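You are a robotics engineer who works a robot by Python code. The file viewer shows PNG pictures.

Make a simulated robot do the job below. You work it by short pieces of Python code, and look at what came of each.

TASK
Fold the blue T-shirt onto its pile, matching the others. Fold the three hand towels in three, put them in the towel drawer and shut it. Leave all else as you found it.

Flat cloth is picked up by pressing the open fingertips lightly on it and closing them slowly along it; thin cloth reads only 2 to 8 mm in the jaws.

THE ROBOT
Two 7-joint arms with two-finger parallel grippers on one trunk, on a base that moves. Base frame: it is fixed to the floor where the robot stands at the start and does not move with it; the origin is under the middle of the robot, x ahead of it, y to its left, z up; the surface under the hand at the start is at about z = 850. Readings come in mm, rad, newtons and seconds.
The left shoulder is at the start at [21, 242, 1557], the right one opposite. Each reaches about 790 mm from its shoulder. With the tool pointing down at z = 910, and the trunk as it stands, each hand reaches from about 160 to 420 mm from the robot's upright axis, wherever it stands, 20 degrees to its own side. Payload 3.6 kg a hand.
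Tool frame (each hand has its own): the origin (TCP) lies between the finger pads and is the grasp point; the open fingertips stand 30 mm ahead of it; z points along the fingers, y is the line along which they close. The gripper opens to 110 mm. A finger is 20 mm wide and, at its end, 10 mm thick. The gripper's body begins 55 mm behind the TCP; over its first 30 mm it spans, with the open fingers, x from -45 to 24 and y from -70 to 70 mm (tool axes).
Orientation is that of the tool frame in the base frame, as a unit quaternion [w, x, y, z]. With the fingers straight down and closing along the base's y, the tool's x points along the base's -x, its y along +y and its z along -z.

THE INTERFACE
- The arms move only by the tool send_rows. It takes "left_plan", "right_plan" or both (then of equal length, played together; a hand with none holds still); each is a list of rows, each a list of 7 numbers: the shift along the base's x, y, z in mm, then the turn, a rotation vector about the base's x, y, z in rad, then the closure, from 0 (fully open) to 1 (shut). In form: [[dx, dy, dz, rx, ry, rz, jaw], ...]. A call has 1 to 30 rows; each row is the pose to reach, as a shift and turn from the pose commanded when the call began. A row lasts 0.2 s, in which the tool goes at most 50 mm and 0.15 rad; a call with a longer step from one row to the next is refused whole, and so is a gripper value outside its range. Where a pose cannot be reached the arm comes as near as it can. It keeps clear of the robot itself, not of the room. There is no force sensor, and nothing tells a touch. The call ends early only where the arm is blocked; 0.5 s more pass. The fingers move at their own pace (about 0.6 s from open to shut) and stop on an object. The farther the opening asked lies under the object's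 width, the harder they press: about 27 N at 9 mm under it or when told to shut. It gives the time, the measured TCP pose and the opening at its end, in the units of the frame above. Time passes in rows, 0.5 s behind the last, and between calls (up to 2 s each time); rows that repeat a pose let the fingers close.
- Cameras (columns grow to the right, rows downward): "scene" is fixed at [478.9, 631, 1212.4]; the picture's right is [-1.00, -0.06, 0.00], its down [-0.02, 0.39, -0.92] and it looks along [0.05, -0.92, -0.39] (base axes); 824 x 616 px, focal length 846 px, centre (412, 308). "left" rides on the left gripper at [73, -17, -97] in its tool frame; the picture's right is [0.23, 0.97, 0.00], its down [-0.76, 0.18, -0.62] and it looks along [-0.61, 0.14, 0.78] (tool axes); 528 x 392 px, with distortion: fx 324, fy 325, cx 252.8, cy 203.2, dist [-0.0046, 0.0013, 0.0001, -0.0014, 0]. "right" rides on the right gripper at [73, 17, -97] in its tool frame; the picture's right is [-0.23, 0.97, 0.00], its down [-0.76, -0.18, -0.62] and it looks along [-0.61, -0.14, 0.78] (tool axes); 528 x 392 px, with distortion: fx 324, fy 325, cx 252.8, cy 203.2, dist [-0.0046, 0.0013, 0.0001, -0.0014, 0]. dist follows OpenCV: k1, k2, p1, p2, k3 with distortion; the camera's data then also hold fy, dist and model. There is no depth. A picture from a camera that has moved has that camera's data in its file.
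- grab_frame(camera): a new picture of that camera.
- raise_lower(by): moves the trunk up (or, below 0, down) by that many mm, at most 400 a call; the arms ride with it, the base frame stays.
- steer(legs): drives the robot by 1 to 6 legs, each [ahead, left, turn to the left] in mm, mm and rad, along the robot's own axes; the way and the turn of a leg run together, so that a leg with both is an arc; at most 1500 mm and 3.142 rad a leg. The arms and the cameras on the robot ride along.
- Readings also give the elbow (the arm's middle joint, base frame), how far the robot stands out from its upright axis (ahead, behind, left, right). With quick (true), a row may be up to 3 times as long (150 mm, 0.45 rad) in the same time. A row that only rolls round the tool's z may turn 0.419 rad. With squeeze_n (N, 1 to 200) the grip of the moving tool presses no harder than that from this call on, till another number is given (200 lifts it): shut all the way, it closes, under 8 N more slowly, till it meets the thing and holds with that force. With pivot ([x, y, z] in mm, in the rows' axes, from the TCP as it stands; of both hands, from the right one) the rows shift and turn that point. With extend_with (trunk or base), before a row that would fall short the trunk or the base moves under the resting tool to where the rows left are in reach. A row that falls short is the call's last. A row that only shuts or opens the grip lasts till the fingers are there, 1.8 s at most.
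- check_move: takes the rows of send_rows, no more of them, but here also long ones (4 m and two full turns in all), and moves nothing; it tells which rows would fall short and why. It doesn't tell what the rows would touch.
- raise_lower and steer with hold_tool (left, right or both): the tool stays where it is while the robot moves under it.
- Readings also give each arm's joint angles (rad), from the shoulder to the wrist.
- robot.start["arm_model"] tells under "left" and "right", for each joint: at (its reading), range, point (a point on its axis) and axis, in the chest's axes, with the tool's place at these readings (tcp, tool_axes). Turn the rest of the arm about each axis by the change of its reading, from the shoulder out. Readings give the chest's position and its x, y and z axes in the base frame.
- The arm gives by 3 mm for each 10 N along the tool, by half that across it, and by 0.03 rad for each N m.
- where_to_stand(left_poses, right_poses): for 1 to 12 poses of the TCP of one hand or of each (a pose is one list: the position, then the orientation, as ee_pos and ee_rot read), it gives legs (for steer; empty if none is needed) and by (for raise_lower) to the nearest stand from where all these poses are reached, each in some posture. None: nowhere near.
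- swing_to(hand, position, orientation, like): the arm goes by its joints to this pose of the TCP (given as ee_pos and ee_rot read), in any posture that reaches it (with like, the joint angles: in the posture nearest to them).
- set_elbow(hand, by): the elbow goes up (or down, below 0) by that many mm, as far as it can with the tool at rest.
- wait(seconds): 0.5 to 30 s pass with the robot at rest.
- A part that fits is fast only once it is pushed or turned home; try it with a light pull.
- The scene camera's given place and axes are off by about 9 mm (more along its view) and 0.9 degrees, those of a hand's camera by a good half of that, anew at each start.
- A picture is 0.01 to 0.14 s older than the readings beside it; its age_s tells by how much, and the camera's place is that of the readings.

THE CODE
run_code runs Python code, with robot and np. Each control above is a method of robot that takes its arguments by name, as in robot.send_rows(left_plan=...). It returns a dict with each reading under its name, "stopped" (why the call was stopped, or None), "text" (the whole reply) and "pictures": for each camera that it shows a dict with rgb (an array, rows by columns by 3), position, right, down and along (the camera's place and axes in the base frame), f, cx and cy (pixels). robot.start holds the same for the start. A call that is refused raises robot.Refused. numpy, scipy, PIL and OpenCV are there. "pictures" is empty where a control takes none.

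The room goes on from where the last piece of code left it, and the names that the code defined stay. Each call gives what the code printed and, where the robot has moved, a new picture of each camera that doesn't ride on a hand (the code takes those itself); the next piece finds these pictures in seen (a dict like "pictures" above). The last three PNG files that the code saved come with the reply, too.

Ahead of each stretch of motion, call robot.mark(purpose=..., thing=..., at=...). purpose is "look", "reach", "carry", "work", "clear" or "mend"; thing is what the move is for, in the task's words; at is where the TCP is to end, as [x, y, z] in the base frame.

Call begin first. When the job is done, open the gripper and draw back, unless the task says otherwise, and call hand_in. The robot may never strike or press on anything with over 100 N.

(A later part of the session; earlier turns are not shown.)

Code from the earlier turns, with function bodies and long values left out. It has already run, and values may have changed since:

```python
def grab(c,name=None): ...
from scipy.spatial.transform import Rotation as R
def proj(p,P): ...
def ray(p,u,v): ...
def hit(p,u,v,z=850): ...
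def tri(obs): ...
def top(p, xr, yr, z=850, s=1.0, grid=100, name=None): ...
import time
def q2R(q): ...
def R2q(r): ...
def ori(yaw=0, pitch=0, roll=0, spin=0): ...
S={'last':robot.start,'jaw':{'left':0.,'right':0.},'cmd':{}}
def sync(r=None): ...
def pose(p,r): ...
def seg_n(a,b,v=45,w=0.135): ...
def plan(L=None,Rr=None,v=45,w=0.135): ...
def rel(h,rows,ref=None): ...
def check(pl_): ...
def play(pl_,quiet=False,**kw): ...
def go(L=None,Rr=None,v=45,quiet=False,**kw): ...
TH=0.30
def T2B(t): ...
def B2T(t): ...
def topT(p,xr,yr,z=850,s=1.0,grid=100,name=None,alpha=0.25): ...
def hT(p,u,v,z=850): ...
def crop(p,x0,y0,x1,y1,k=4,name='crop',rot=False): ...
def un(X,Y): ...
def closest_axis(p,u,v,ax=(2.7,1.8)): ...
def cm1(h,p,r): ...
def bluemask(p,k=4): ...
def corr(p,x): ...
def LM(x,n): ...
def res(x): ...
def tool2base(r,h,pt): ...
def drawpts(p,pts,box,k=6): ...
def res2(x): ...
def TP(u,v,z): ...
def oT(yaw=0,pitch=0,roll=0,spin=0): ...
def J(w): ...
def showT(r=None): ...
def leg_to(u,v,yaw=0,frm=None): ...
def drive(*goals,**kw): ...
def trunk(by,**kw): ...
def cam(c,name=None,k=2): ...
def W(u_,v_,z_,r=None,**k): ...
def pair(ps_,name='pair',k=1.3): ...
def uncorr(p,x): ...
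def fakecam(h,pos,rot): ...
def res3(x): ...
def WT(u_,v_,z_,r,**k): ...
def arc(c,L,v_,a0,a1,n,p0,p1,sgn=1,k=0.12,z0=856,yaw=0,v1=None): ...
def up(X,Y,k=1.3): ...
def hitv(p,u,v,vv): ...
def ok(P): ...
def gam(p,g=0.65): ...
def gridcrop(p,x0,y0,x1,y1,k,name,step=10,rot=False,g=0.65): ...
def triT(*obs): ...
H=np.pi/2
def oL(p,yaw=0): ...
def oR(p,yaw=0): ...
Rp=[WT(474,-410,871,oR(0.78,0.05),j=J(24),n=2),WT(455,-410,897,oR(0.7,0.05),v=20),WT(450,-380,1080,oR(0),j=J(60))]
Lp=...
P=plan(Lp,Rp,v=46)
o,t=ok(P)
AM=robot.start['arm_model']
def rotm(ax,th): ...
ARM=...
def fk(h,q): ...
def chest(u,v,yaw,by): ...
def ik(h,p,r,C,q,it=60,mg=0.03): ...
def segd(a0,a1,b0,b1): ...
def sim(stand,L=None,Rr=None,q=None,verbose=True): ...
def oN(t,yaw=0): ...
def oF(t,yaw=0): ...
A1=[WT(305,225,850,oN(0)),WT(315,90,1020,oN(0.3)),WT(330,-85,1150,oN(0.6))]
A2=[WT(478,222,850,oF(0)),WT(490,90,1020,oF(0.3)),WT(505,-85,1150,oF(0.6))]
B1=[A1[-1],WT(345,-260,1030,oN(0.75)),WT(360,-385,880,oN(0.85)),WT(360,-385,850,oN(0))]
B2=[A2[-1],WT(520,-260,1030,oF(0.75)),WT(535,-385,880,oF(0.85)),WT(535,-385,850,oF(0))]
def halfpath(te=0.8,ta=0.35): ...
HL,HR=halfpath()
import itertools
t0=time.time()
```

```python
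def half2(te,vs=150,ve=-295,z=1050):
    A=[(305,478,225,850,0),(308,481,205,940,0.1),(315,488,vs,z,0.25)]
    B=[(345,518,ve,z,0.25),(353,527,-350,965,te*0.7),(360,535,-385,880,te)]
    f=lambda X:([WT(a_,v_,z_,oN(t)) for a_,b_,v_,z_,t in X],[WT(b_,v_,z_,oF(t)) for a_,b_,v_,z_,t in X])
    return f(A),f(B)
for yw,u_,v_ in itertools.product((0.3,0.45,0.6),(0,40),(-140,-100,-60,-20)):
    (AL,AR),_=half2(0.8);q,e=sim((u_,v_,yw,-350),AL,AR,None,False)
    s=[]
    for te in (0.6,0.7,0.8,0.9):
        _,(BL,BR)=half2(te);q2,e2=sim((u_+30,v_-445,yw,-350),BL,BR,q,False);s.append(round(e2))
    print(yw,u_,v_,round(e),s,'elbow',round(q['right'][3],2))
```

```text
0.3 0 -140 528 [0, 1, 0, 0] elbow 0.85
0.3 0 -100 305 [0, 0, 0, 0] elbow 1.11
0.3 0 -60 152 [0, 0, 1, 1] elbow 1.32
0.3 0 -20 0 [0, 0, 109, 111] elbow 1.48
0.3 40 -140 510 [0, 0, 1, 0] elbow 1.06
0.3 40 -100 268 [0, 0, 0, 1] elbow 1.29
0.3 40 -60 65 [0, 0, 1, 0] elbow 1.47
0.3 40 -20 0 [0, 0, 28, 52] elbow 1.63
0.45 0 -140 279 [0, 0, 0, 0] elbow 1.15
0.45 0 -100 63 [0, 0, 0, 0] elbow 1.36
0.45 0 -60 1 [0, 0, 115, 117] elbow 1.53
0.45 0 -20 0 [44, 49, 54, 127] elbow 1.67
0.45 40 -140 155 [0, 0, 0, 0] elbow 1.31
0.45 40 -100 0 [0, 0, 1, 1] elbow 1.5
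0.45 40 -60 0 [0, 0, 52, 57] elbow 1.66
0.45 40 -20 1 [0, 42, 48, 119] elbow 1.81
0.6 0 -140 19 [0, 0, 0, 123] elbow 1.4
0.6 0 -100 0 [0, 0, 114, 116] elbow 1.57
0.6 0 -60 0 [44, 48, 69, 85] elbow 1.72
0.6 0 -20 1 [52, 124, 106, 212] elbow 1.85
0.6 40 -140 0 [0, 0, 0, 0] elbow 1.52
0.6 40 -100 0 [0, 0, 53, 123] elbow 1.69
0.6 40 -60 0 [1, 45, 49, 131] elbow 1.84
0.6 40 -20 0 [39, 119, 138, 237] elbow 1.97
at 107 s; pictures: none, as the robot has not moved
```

```python
robot.mark(purpose='reach',thing='blue T-shirt: both shoulders',at=TP(303,218,880).tolist())
drive((35,-122,0.55))
P=plan([WT(290,300,1020,oN(0)),WT(303,218,900,oN(0,0.05),j=J(40))],[WT(520,110,1020,oF(0,-0.3)),WT(487,218,900,oF(0,0.05),j=J(40))],v=45);o,t=ok(P);print(t)
q,e=sim((35,-122,0.55,-350),[dict(p=x[0],r=x[1]) for x in P['left'][::2]],[dict(p=x[0],r=x[1]) for x in P['right'][::2]])
```

```text
t 109.3 stopped None | baseT [  33. -124.] 0.549 chestT [  73.  -97. 1209.] bow 0.129
   left [ 206.5  454.1 1110.1] w 59.9 elbow [ -75.  429. 1232.] [ 1.88  1.23 -1.49  1.78  2.49 -2.26 -0.09]
   right [ 573.1  -48.  1110.2] w 60.1 elbow [ 524. -329. 1246.] [ 1.85  0.75 -1.48  1.69  2.46 -2.17  0.14]
every row is in reach
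0  l e  0 q[ 1.9  1.2 -1.5  1.8  2.5 -2.2  0.1] el[ -65.  430. 1232.] r e  0 q[ 1.8  0.7 -1.5  1.7  2.4 -2.2  0.1] el[ 531. -308. 1239.] gap 574
1  l e  0 q[ 1.9  1.1 -1.6  1.9  2.4 -2.1  0.4] el[ -41.  432. 1235.] r e  0 q[ 1.8  0.6 -1.4  1.6  2.4 -2.2 -0.1] el[ 531. -265. 1223.] gap 480
2  l e  0 q[ 1.9  1.  -1.6  2.   2.4 -2.   0.8] el[ -10.  431. 1239.] r e  0 q[ 1.7  0.4 -1.4  1.5  2.3 -2.2 -0.2] el[ 524. -220. 1206.] gap 388
3  l e  0 q[ 1.9  0.9 -1.7  2.   2.3 -1.9  1.1] el[  29.  425. 1244.] r e  0 q[ 1.6  0.3 -1.3  1.4  2.2 -2.2 -0.4] el[ 510. -175. 1188.] gap 298
4  l e  0 q[ 1.8  0.8 -1.7  2.1  2.1 -1.7  1.3] el[  58.  419. 1216.] r e  1 q[ 1.5  0.1 -1.3  1.1  2.  -2.1 -0.7] el[ 476. -122. 1145.] gap 228
5  l e  0 q[ 1.6  0.7 -1.8  2.1  1.9 -1.6  1.4] el[  92.  406. 1182.] r e  0 q[ 1.4 -0.2 -1.2  0.7  1.7 -2.  -1.1] el[ 418.  -63. 1125.] gap 179
at 109 s; pictures: scene
```

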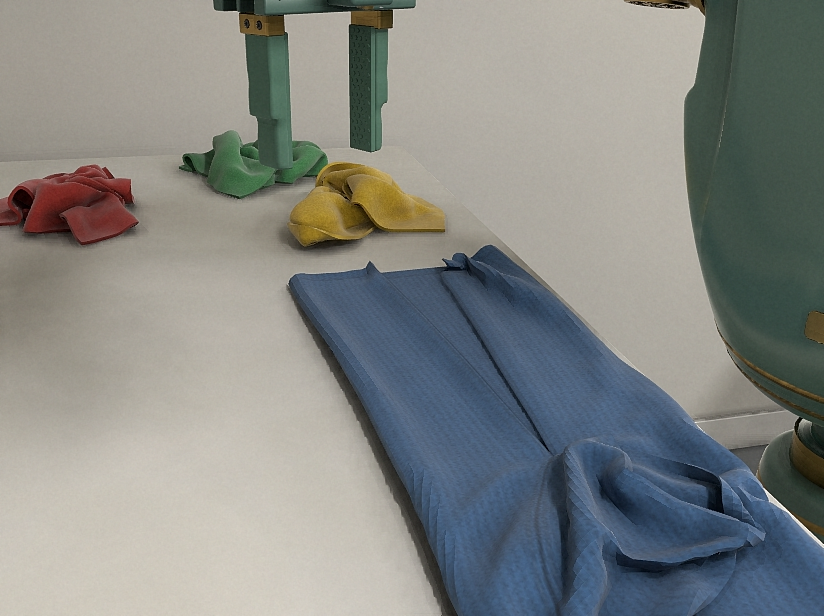

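```python
a_p=cam('left')
play(P)
a=cam('left');b=cam('right');pair([gam(a),gam(b,.5),gam(a_p),gam(a_p)])
topT(gam(a),(250,450),(120,320),z=856,s=3,name='tl',grid=25);topT(gam(b,.5),(370,570),(120,320),z=856,s=3,name='tr',grid=25);
```

```text
t 112.6 stopped None | baseT [  33. -125.] 0.547 chestT [  73.  -96. 1209.] bow 0.129
   left [302.2 217.8 930. ] w 40.3 elbow [  90.  405. 1181.] [ 1.62  0.7  -1.78  2.05  1.9  -1.64  1.37]
   right [487.2 217.6 930.3] w 39.8 elbow [ 415.  -62. 1133.] [ 1.42 -0.21 -1.29  0.69  1.75 -1.92 -1.16]
at 113 s; pictures: scene, pair.png, tl.png, tr.png
```

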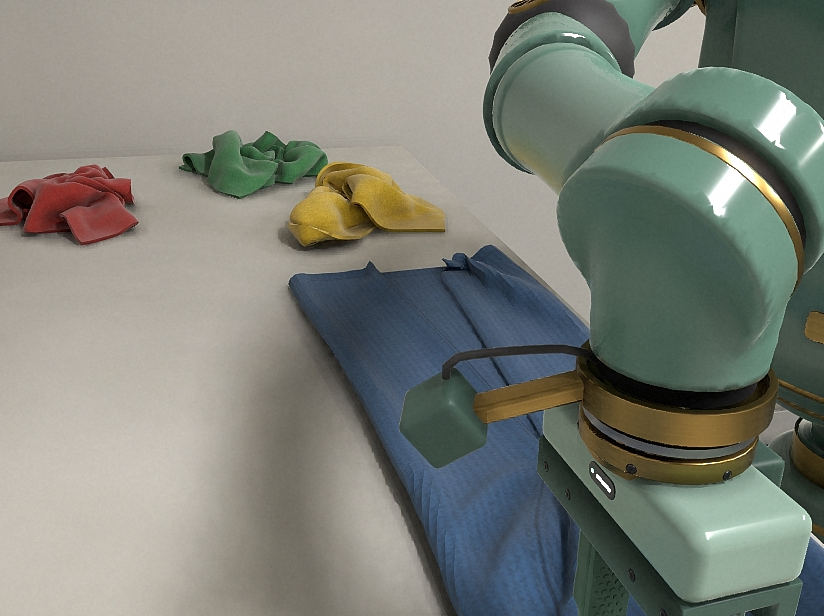

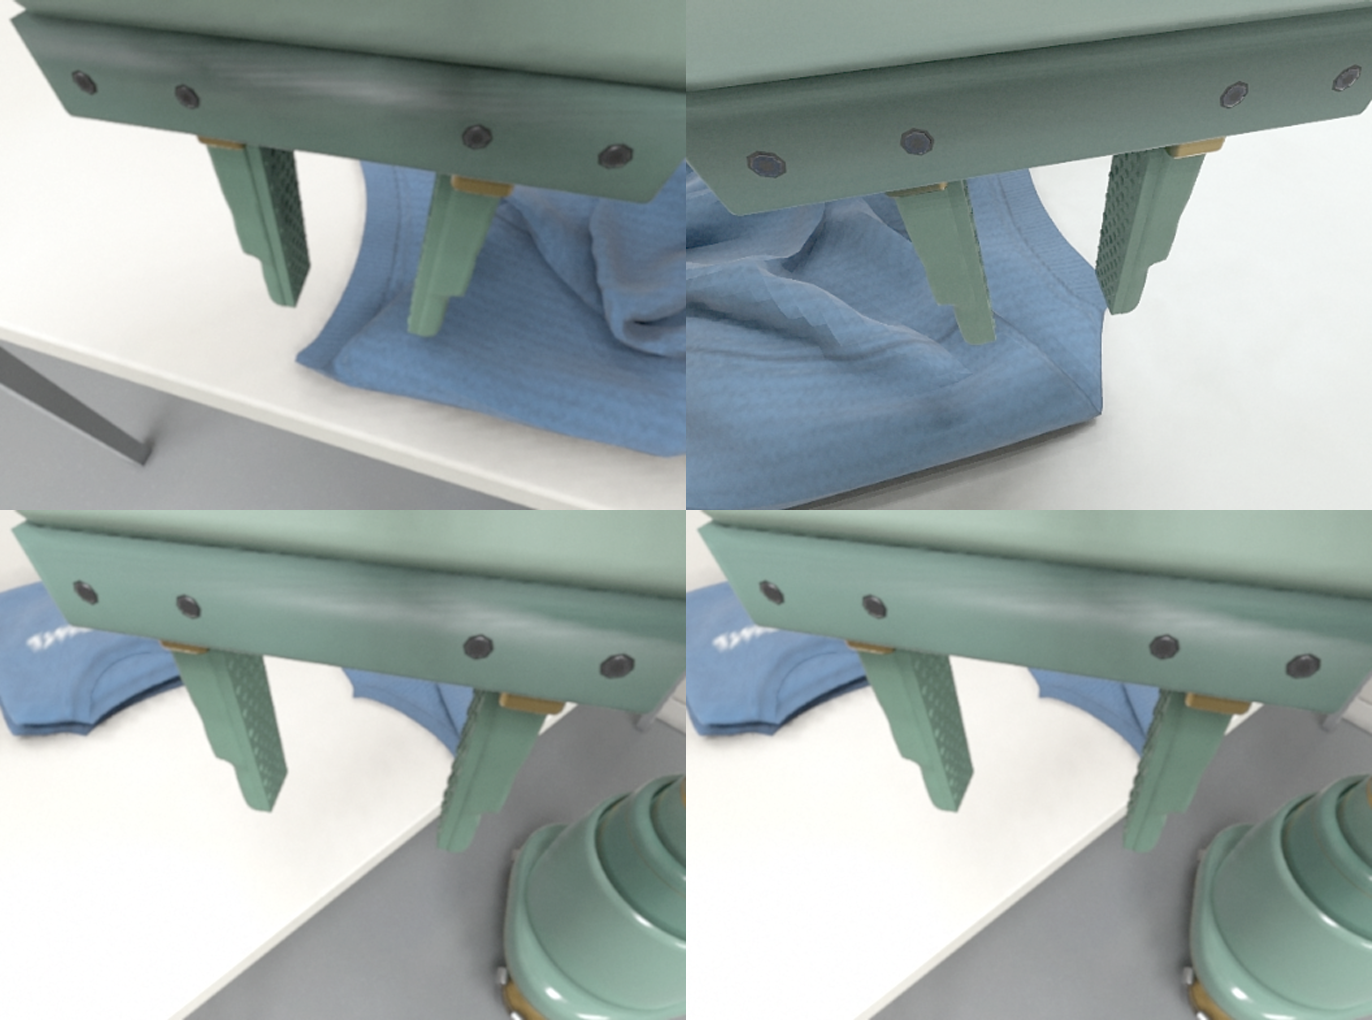

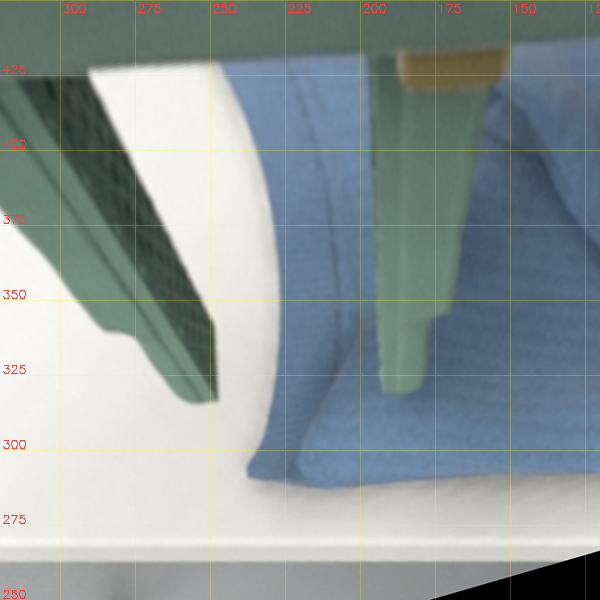

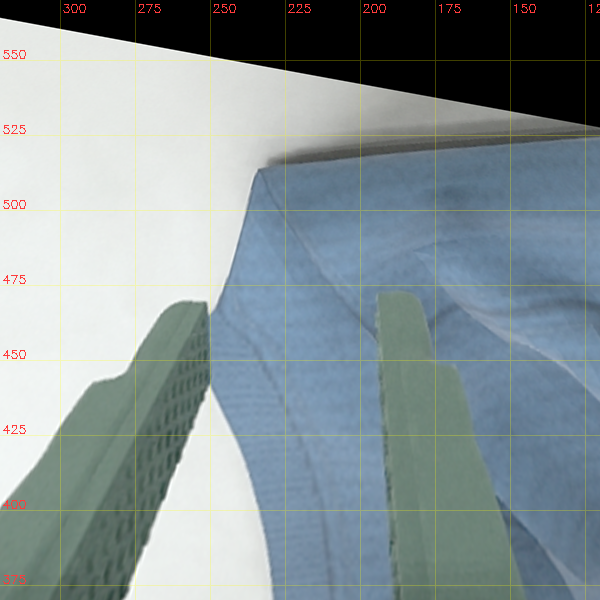

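```python
P=plan([WT(304,211,870,oN(0,0.05),j=J(36),v=30),WT(304,211,848,oN(0,0.05),v=12),WT(304,199,848,oN(0,0.05),j=1,n=7),dict(n=1),WT(305,195,885,oN(0.05,0.05),v=15)],
 [WT(494,219,870,oF(0,0.1),j=J(36),v=30),WT(494,219,848,oF(0,0.1),v=12),WT(495,207,848,oF(0,0.1),j=1,n=7),dict(n=1),WT(496,203,885,oF(0.05,0.1),v=15)]);o,t=ok(P);print(t)
if o:
    play(P)
    a=cam('left');b=cam('right');pair([gam(a),gam(b,.5)])
```

```text
every row is in reach
t 116.3 stopped None | baseT [  33. -125.] 0.547 chestT [  73.  -96. 1209.] bow 0.129
   left [304.8 194.  915. ] w 2.5 elbow [ 114.  393. 1175.] [ 1.61  0.6  -1.81  2.05  1.83 -1.66  1.49]
   right [495.9 200.7 916.5] w 2.0 elbow [ 437.  -92. 1112.] [ 1.36 -0.09 -1.27  0.88  1.71 -1.88 -1.18]
at 116 s; pictures: scene, pair.png
```

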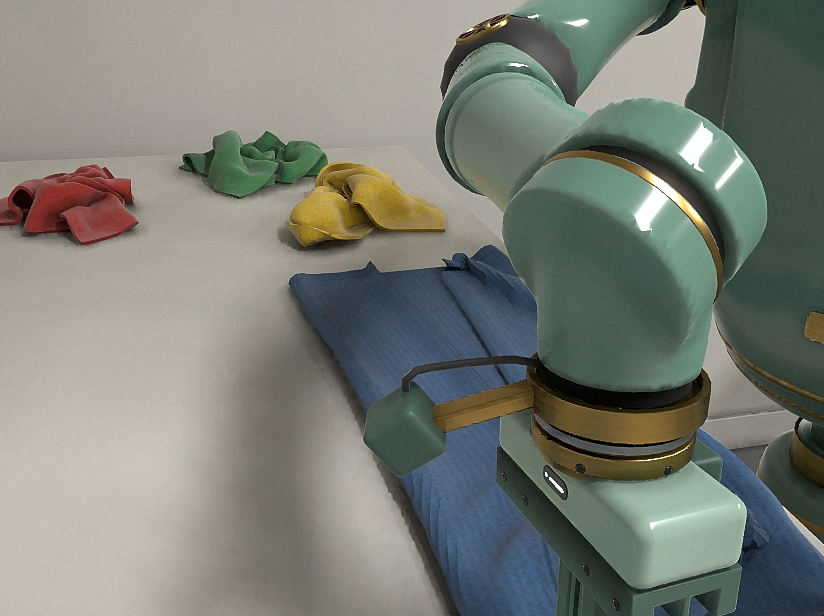

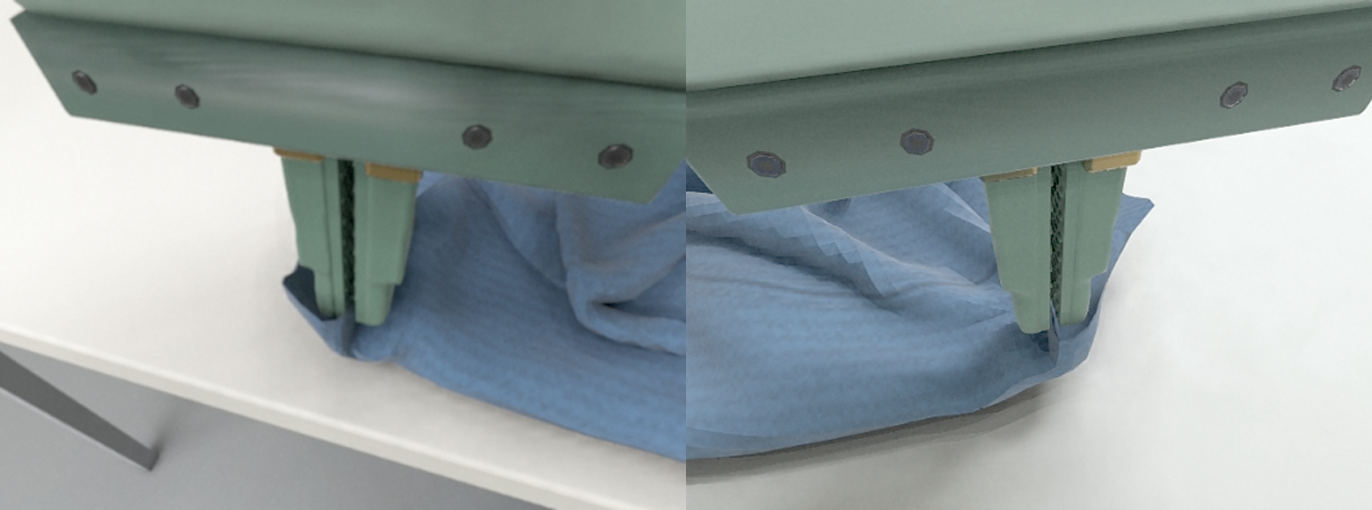

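```python
P=plan([WT(308,180,950,oN(0.15,0.05)),WT(314,148,1015,oN(0.25,0.05))],[WT(499,187,950,oF(0.15,0.08)),WT(503,153,1015,oF(0.25,0.05))],v=35);o,t=ok(P);print(t)
if o:
    robot.mark(purpose='work',thing='blue T-shirt: fold it in half, neck onto hem',at=TP(355,-385,900).tolist())
    play(P)
    drive((62,-562,0.55))
    a=cam('left');b=cam('right');pair([gam(a),gam(b,.5)])
```

```text
every row is in reach
t 118.0 stopped None | baseT [  33. -125.] 0.547 chestT [  73.  -96. 1208.] bow 0.13
   left [ 314.4  141.4 1043.9] w 2.3 elbow [ 171.  334. 1300.] [ 2.04  0.33 -1.82  2.08  2.28 -1.85  1.78]
   right [ 503.3  145.6 1044.6] w 2.0 elbow [ 502. -180. 1149.] [ 1.48  0.26 -1.17  1.46  1.96 -2.   -0.87]
t 121.3 stopped None | baseT [  62. -561.] 0.554 chestT [ 103. -532. 1209.] bow 0.129
   left [ 343.  -294.2 1043.8] w 2.3 elbow [ 200. -102. 1300.] [ 2.04  0.33 -1.82  2.08  2.28 -1.85  1.78]
   right [ 531.9 -289.  1044.5] w 2.0 elbow [ 533. -615. 1149.] [ 1.48  0.26 -1.17  1.46  1.95 -2.   -0.87]
at 121 s; pictures: scene, pair.png
```

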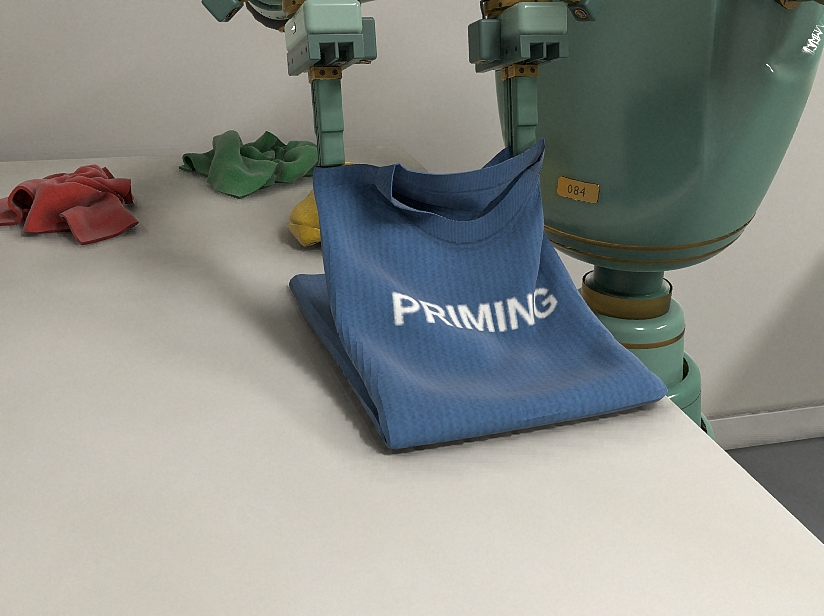

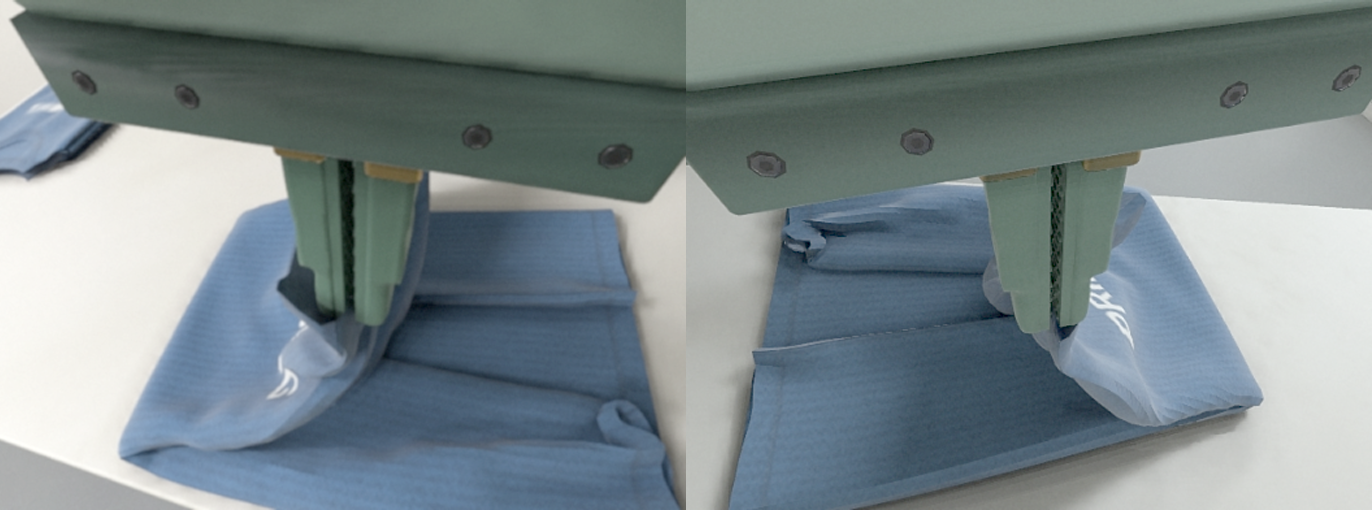

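```python
sc=cam('scene');print('fold',hT(sc,390,446,858),hT(sc,668,392,860), 'hem',hT(b,*up(730,508),856),hT(b,*up(775,280),853),hT(a,*up(612,212),856))
for te in (0.8,0.7,0.6):
    P=plan([WT(347,-330,975,oN(0.45,0.05)),WT(352,-360,925,oN(0.65,0.05)),WT(354,-374,890,oN(te,0.05),v=20)],[WT(537,-325,972,oF(0.45,0.05)),WT(541,-355,918,oF(0.65,0.05)),WT(543,-368,880,oF(te,0.05),v=20)],v=35);o,t=ok(P);print(te,t[:150])
    if o: break
if o:
    play(P)
    a=cam('left');b=cam('right');pair([gam(a),gam(b,.5)])
    sc=cam('scene');topT(gam(sc),(200,700),(-550,100),z=868,s=1.5,name='ts',grid=50);
```

```text
fold [522.8 -67.9 858. ] [279.  -89.8 860. ] hem [ 547.9 -421.4  856. ] [ 398.7 -429.8  853. ] [ 550.3 -417.3  856. ]
0.8 every row is in reach
t 123.6 stopped None | baseT [  62. -561.] 0.554 chestT [ 103. -533. 1208.] bow 0.129
   left [ 355.7 -395.9  910.6] w 2.3 elbow [ 305. -296. 1202.] [ 1.74 -0.41 -2.14  1.61  2.34 -2.24  2.32]
   right [ 544.6 -390.   900.8] w 2.0 elbow [ 473. -803. 1002.] [ 0.7   0.69 -0.81  1.87  1.4  -1.14 -1.56]
at 124 s; pictures: scene, pair.png, ts.png
```

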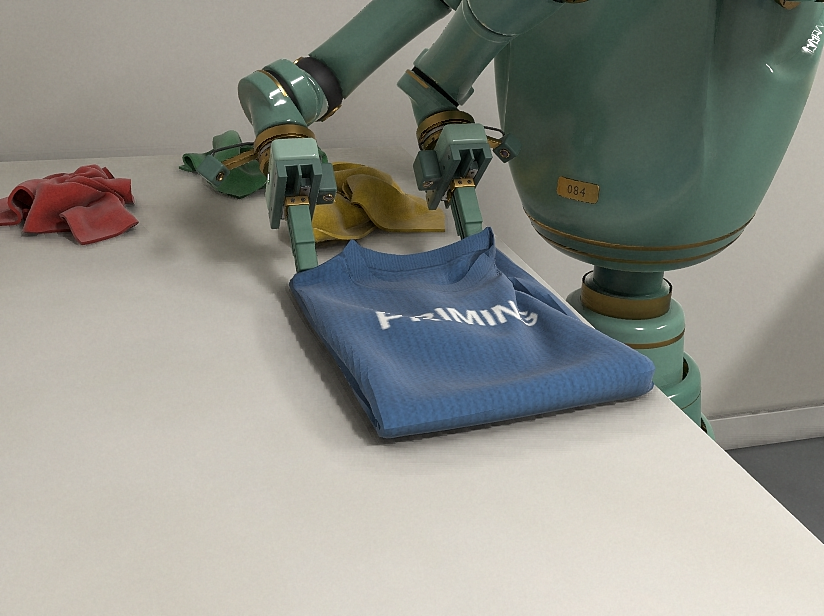

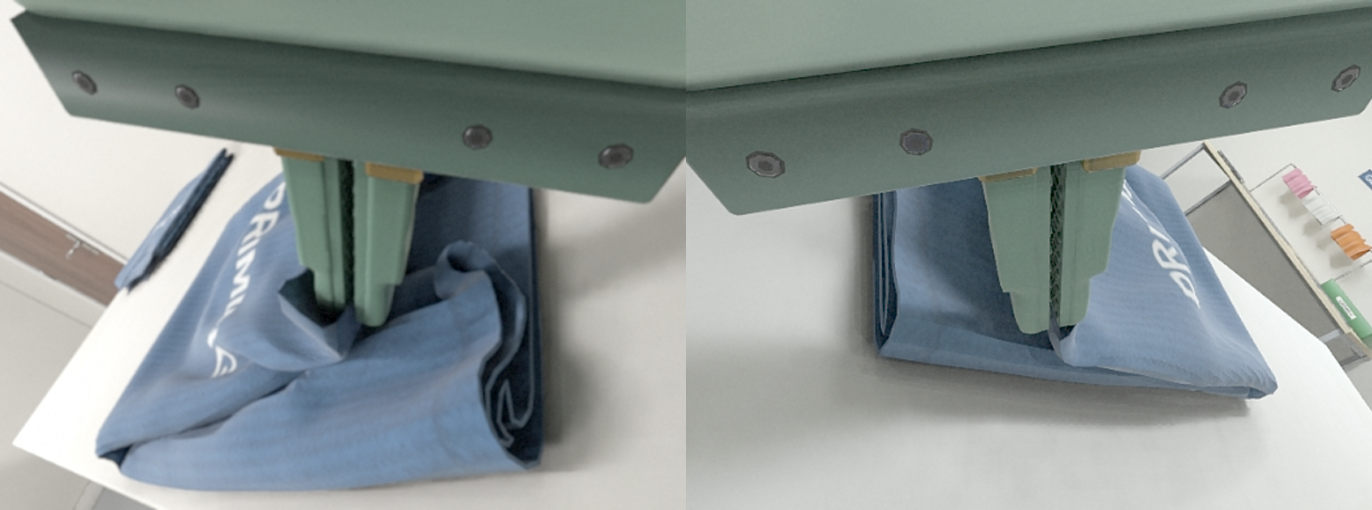

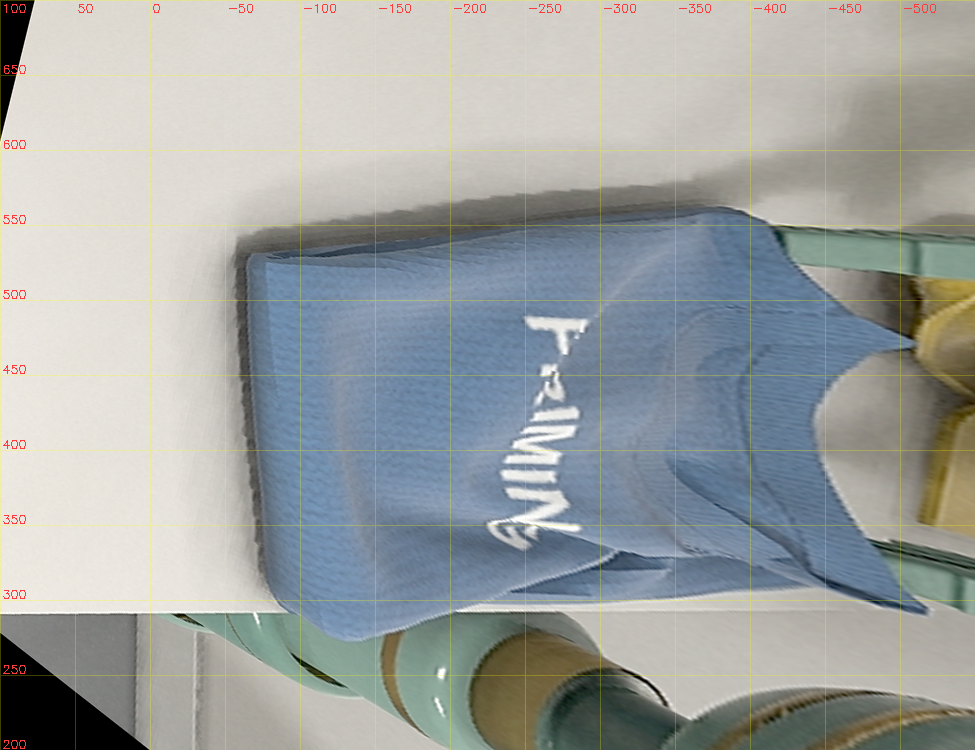

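```python
P=plan([WT(347,-408,888,oN(0.8,0.05),v=14)],[WT(543,-403,876,oF(0.8,0.05),v=14)]);o,t=ok(P);print(t)
if not o:
    P=plan([WT(347,-408,888,oN(0.68,0.05),v=14)],[WT(543,-403,876,oF(0.8,0.05),v=14)]);o,t=ok(P);print(t)
if o:
    play(P)
    a=cam('left');b=cam('right');pair([gam(a),gam(b,.5)])
    sc=cam('scene');topT(gam(sc),(200,700),(-550,100),z=868,s=1.5,name='ts',grid=50);
```

```text
every row is in reach
t 124.6 stopped None | baseT [  62. -561.] 0.554 chestT [ 103. -533. 1209.] bow 0.129
   left [ 348.5 -430.4  909.4] w 2.3 elbow [ 299. -302. 1147.] [ 1.52 -0.41 -2.    1.55  2.52 -2.7   2.67]
   right [ 544.5 -424.7  897.2] w 2.0 elbow [ 466. -837. 1011.] [ 0.62  0.79 -0.77  1.93  1.44 -1.09 -1.62]
at 125 s; pictures: scene, pair.png, ts.png
```

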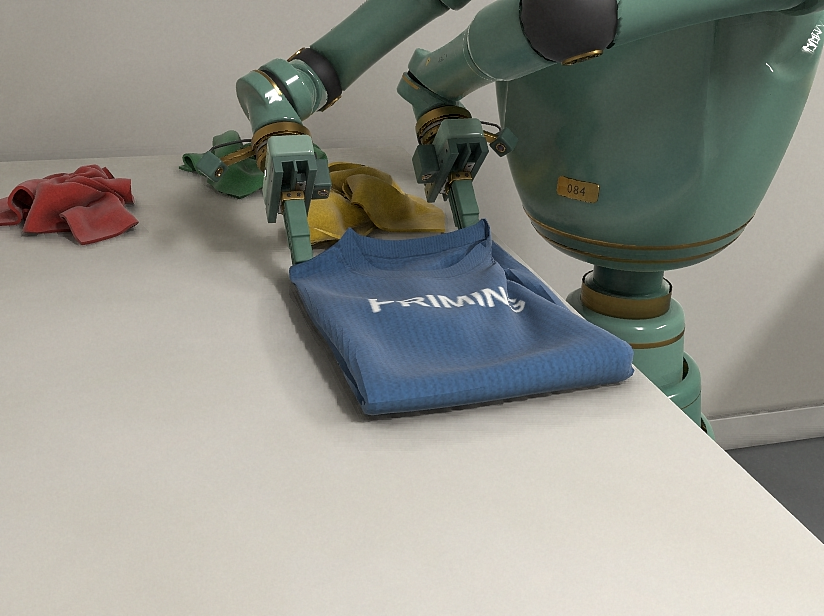

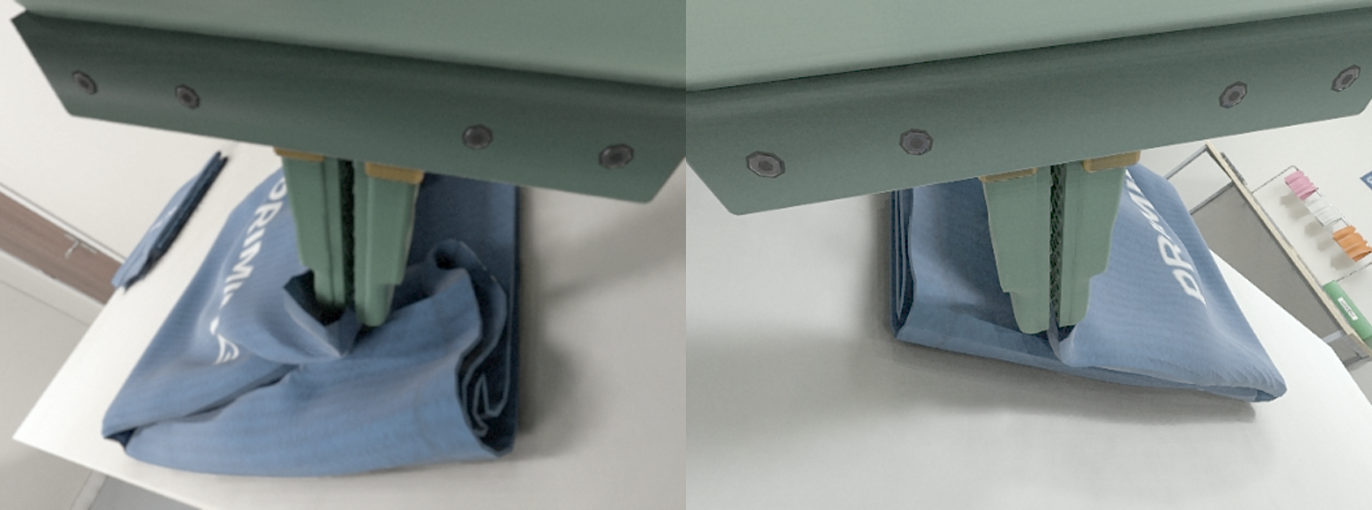

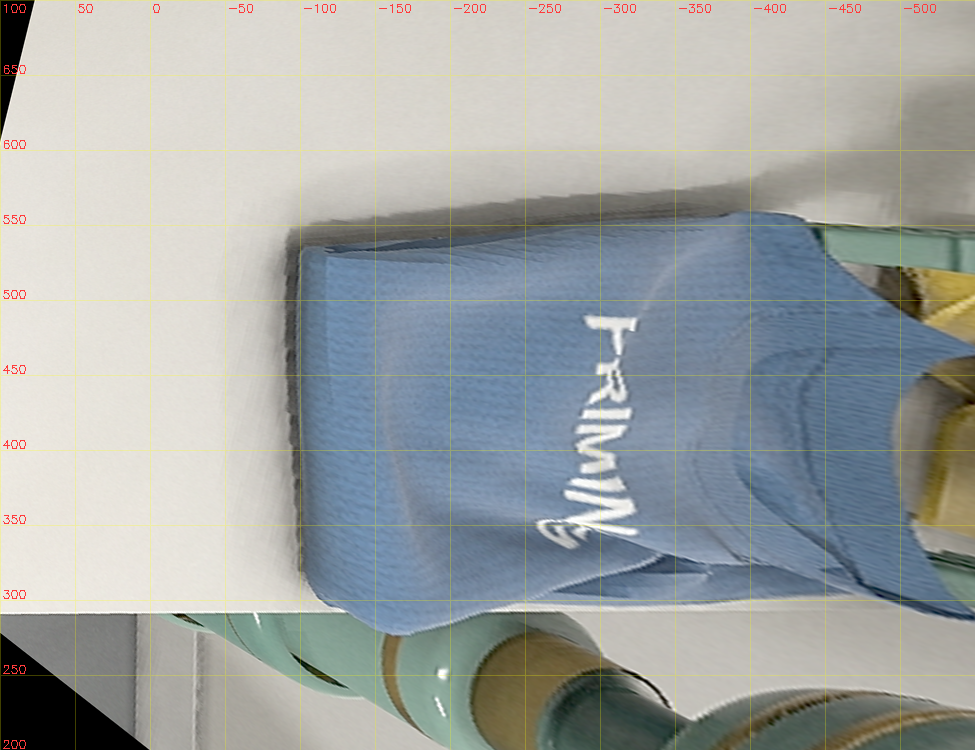

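```python
P=plan([WT(347,-409,889,oN(0.75,0.05),j=J(20),n=2),WT(348,-440,915,oN(0.55,0.05),v=20),WT(345,-425,960,oN(0,0.05),j=J(70))],[WT(543,-404,878,oF(0.8,0.05),j=J(20),n=2),WT(544,-435,903,oF(0.7,0.05),v=20),WT(535,-420,960,oF(0,0.05),j=J(70))],v=40);o,t=ok(P);print(t)
if o:
    robot.mark(purpose='clear',thing='blue T-shirt: shoulders',at=P['left'][-1][0].tolist())
    play(P)
    a=cam('left');b=cam('right');pair([gam(a),gam(b,.5)])
    sc=cam('scene')
    topT(gam(a),(260,500),(-540,-260),z=862,s=2.5,name='tl',grid=25);topT(gam(b,.5),(370,610),(-540,-260),z=860,s=2.5,name='tr',grid=25);
```

```text
left hand would fall short: row 4, 5, 6, 7, 8, 9, 10 (row 4: the arm would meet the robot's body; short by 6.0 mm and 0.035 rad; another posture of the arm reaches the last pose; with extend_with the robot looks for a place from which the rows are in reach)
at 125 s; pictures: scene
```

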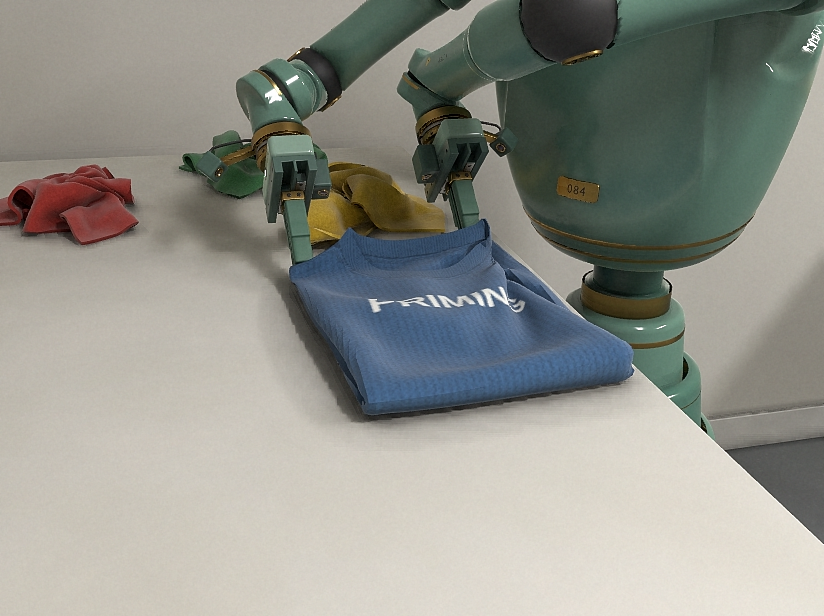

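```python
robot.mark(purpose='clear',thing='blue T-shirt: shoulders',at=TP(345,-425,990).tolist())
drive((-5,-580,0.5),hold_tool='both')
P=plan([WT(347,-409,889,oN(0.75,0.05),j=J(20),n=2),WT(348,-440,915,oN(0.55,0.05),v=20),WT(345,-425,960,oN(0,0.05),j=J(70))],[WT(543,-404,878,oF(0.8,0.05),j=J(20),n=2),WT(544,-435,903,oF(0.7,0.05),v=20),WT(535,-420,960,oF(0,0.05),j=J(70))],v=40);o,t=ok(P);print(t)
if o:
    play(P)
    a=cam('left');b=cam('right');pair([gam(a),gam(b,.5)])
    sc=cam('scene')
    topT(gam(a),(260,500),(-540,-260),z=862,s=2.5,name='tl',grid=25);topT(gam(b,.5),(370,610),(-540,-260),z=860,s=2.5,name='tr',grid=25);
```

```text
t 127.1 stopped None | baseT [  -9. -576.] 0.503 chestT [  37. -555. 1208.] bow 0.13
   left [ 348.  -430.5  909.1] w 2.3 elbow [ 242. -315. 1132.] [ 1.47 -0.34 -1.91  1.36  2.42 -2.79  2.52]
   right [ 543.8 -425.3  896.3] w 2.0 elbow [ 409. -814. 1012.] [ 0.81  0.62 -0.8   1.58  1.61 -1.16 -1.83]
every row is in reach
t 129.6 stopped None | baseT [  -9. -576.] 0.503 chestT [  37. -555. 1208.] bow 0.13
   left [ 345.6 -424.5  990.6] w 69.8 elbow [ 198. -184. 1116.] [ 1.39  0.12 -1.34  1.81  2.14 -2.3   2.02]
   right [ 534.4 -419.6  990.3] w 69.8 elbow [ 471. -699. 1146.] [ 1.47  0.39 -1.29  1.39  2.06 -2.13 -1.01]
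at 130 s; pictures: scene, pair.png, tl.png, tr.png
```

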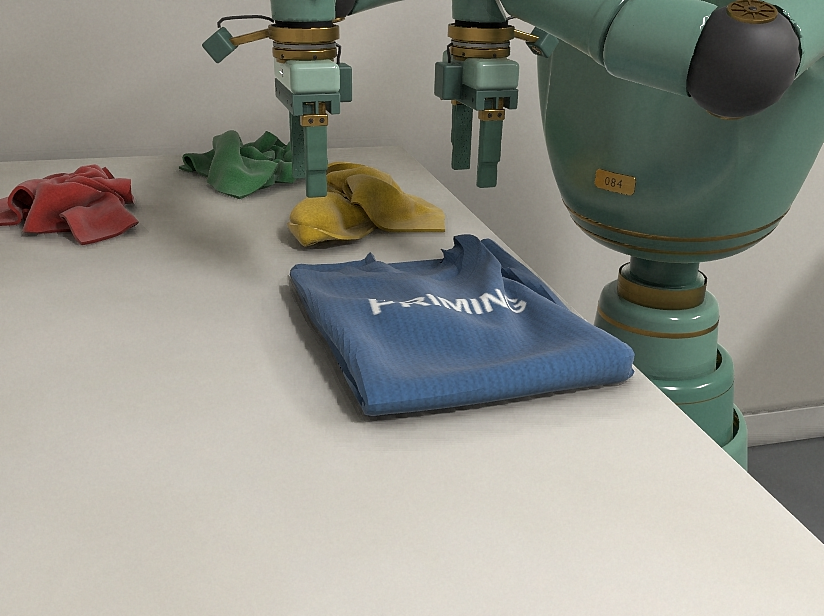

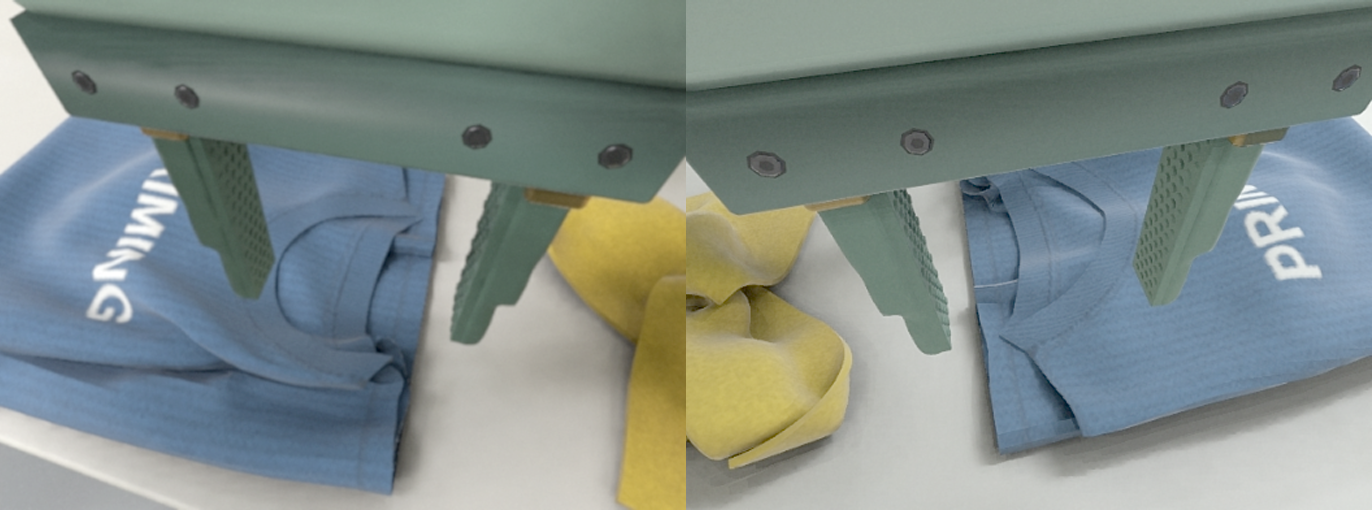

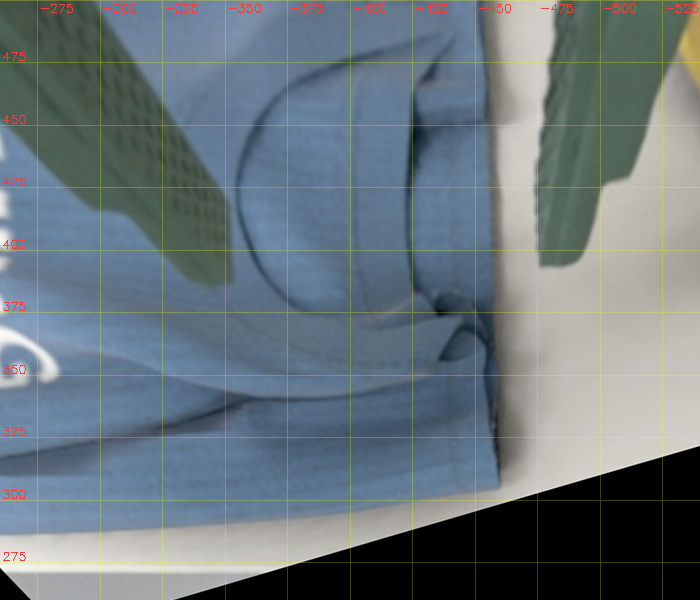

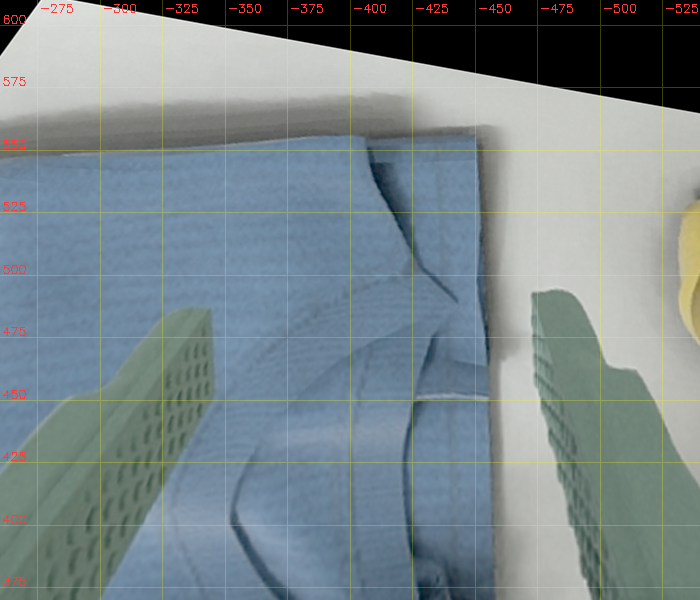

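```python
print([hT(sc,*uv,z)[:2].round().tolist() for uv,z in [((365,414),853),((633,378),857),((340,365),855),((315,322),855),((292,285),855)]])
robot.mark(purpose='reach',thing='blue T-shirt: its two sides, to turn it',at=TP(266,-175,883).tolist())
drive((-60,-300,0.1))
P=plan([WT(258,-178,930,oN(0,0.04),j=J(60))],[WT(578,-382,930,oF(0,0.05),j=J(60))],v=40);o,t=ok(P);print(t)
if o:
    play(P)
    a=cam('left');b=cam('right');pair([gam(a),gam(b,.5)])
    sc=cam('scene')
    topT(gam(a),(220,460),(-320,-40),z=862,s=2.5,name='tl',grid=25);topT(gam(b,.5),(400,640),(-520,-240),z=858,s=2.5,name='tr',grid=25);
```

```text
[[531.0, -126.0], [293.0, -124.0], [536.0, -211.0], [545.0, -308.0], [556.0, -410.0]]
t 131.8 stopped None | baseT [ -54. -301.] 0.095 chestT [  -9. -296. 1208.] bow 0.13
   left [ 326.4 -296.5  990.2] w 69.8 elbow [ 285.  -17. 1116.] [ 1.39  0.12 -1.34  1.81  2.14 -2.3   2.02]
   right [ 502.6 -366.   990.2] w 69.8 elbow [ 335. -600. 1146.] [ 1.47  0.39 -1.29  1.39  2.06 -2.13 -1.01]
every row is in reach
t 133.1 stopped None | baseT [ -54. -301.] 0.095 chestT [  -9. -297. 1208.] bow 0.13
   left [ 257.7 -178.4  959.8] w 59.8 elbow [ 236.  107. 1107.] [ 1.33  0.54 -1.41  2.29  2.06 -2.18  2.4 ]
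   right [ 577.9 -382.   960.2] w 59.8 elbow [ 340. -544. 1135.] [ 1.43  0.21 -1.14  0.87  1.83 -2.07 -1.81]
at 133 s; pictures: scene, pair.png, tl.png, tr.png
```

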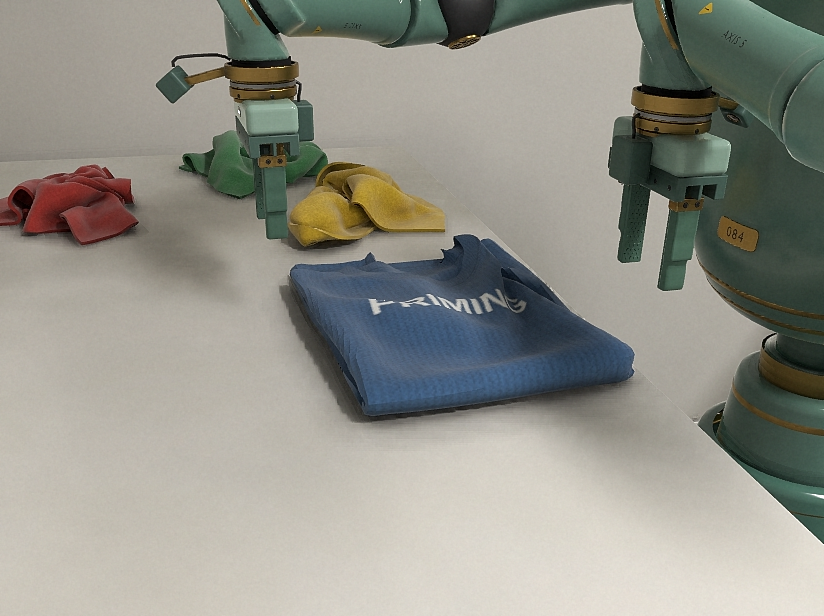

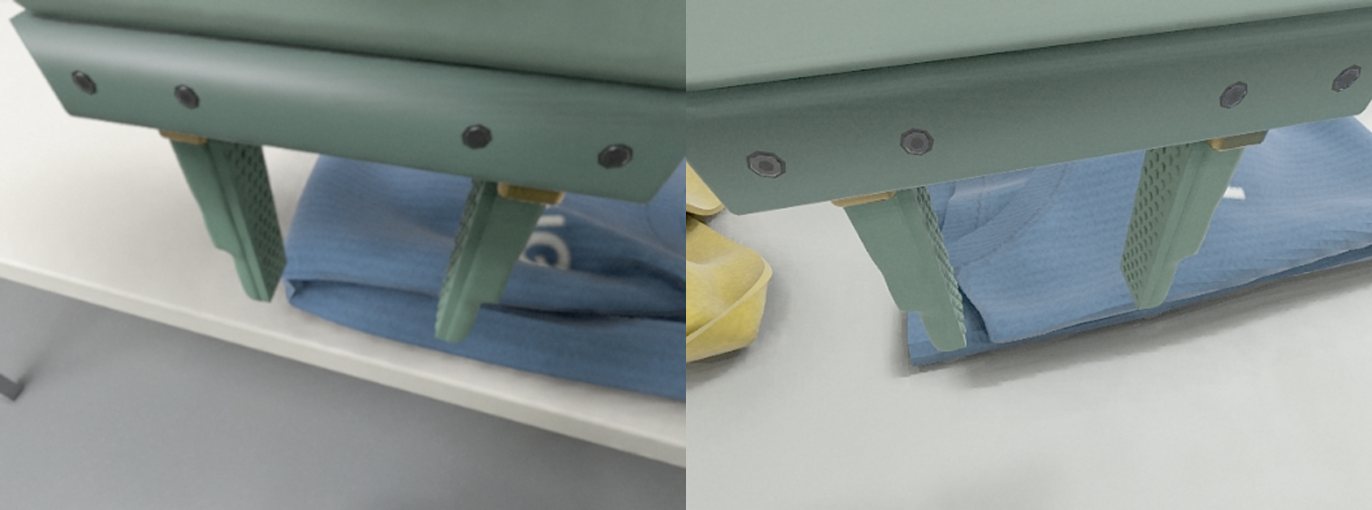

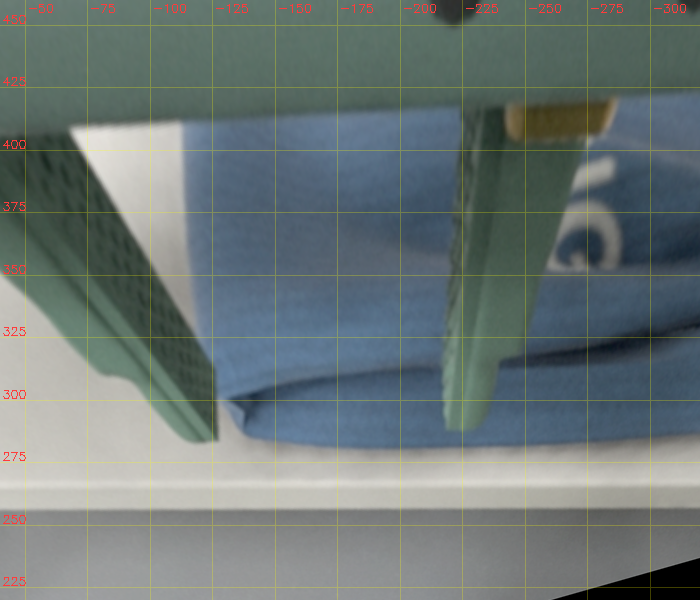

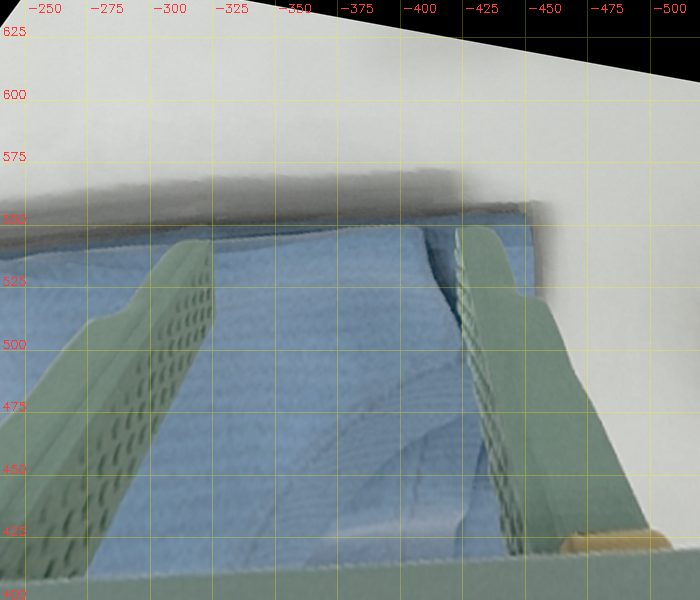

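```python
def turnpose(th):
    f_=min(1,abs(th)/1.0);C=np.array([417-37*f_,-283.]);c,s=np.cos(th),np.sin(th);M=np.array([[c,-s],[s,c]])
    l=C+M@(np.array([273,-190])-[417,-283]);r=C+M@(np.array([559,-365])-[417,-283])
    return WT(l[0],l[1],853,oN(0,0.02+th)),WT(r[0],r[1],852,oF(0,0.06+th))
T1=[turnpose(t) for t in np.linspace(0,-0.6,8)];T2=[turnpose(t) for t in np.linspace(-0.68,-1.62,12)]
L0=[WT(262,-190,853,oN(0,0.02),v=30)];R0=[WT(570,-365,852,oF(0,0.06),v=30)]
print(ok(plan(L0+[x[0] for x in T1+T2],R0+[x[1] for x in T1+T2]))[1])
P=plan(L0+[x[0] for x in T1],R0+[x[1] for x in T1]);o,t=ok(P)
if o:
    robot.mark(purpose='work',thing='blue T-shirt: turn it, neck to the table edge',at=T2[-1][0]['p'].tolist())
    play(P)
    sc=cam('scene');topT(gam(sc),(150,700),(-600,0),z=860,s=1.3,name='ts',grid=50);
```

```text
every row is in reach
t 135.8 stopped None | baseT [ -54. -301.] 0.095 chestT [  -9. -297. 1208.] bow 0.129
   left [ 328.3 -124.7  883.4] w 59.8 elbow [ 186.  125. 1047.] [ 1.03  0.62 -1.22  2.    1.79 -2.13  1.29]
   right [ 464.9 -431.7  881.8] w 59.8 elbow [ 290. -663. 1078.] [ 1.18  0.6  -1.24  1.59  1.77 -1.94 -0.96]
at 136 s; pictures: scene, ts.png
```

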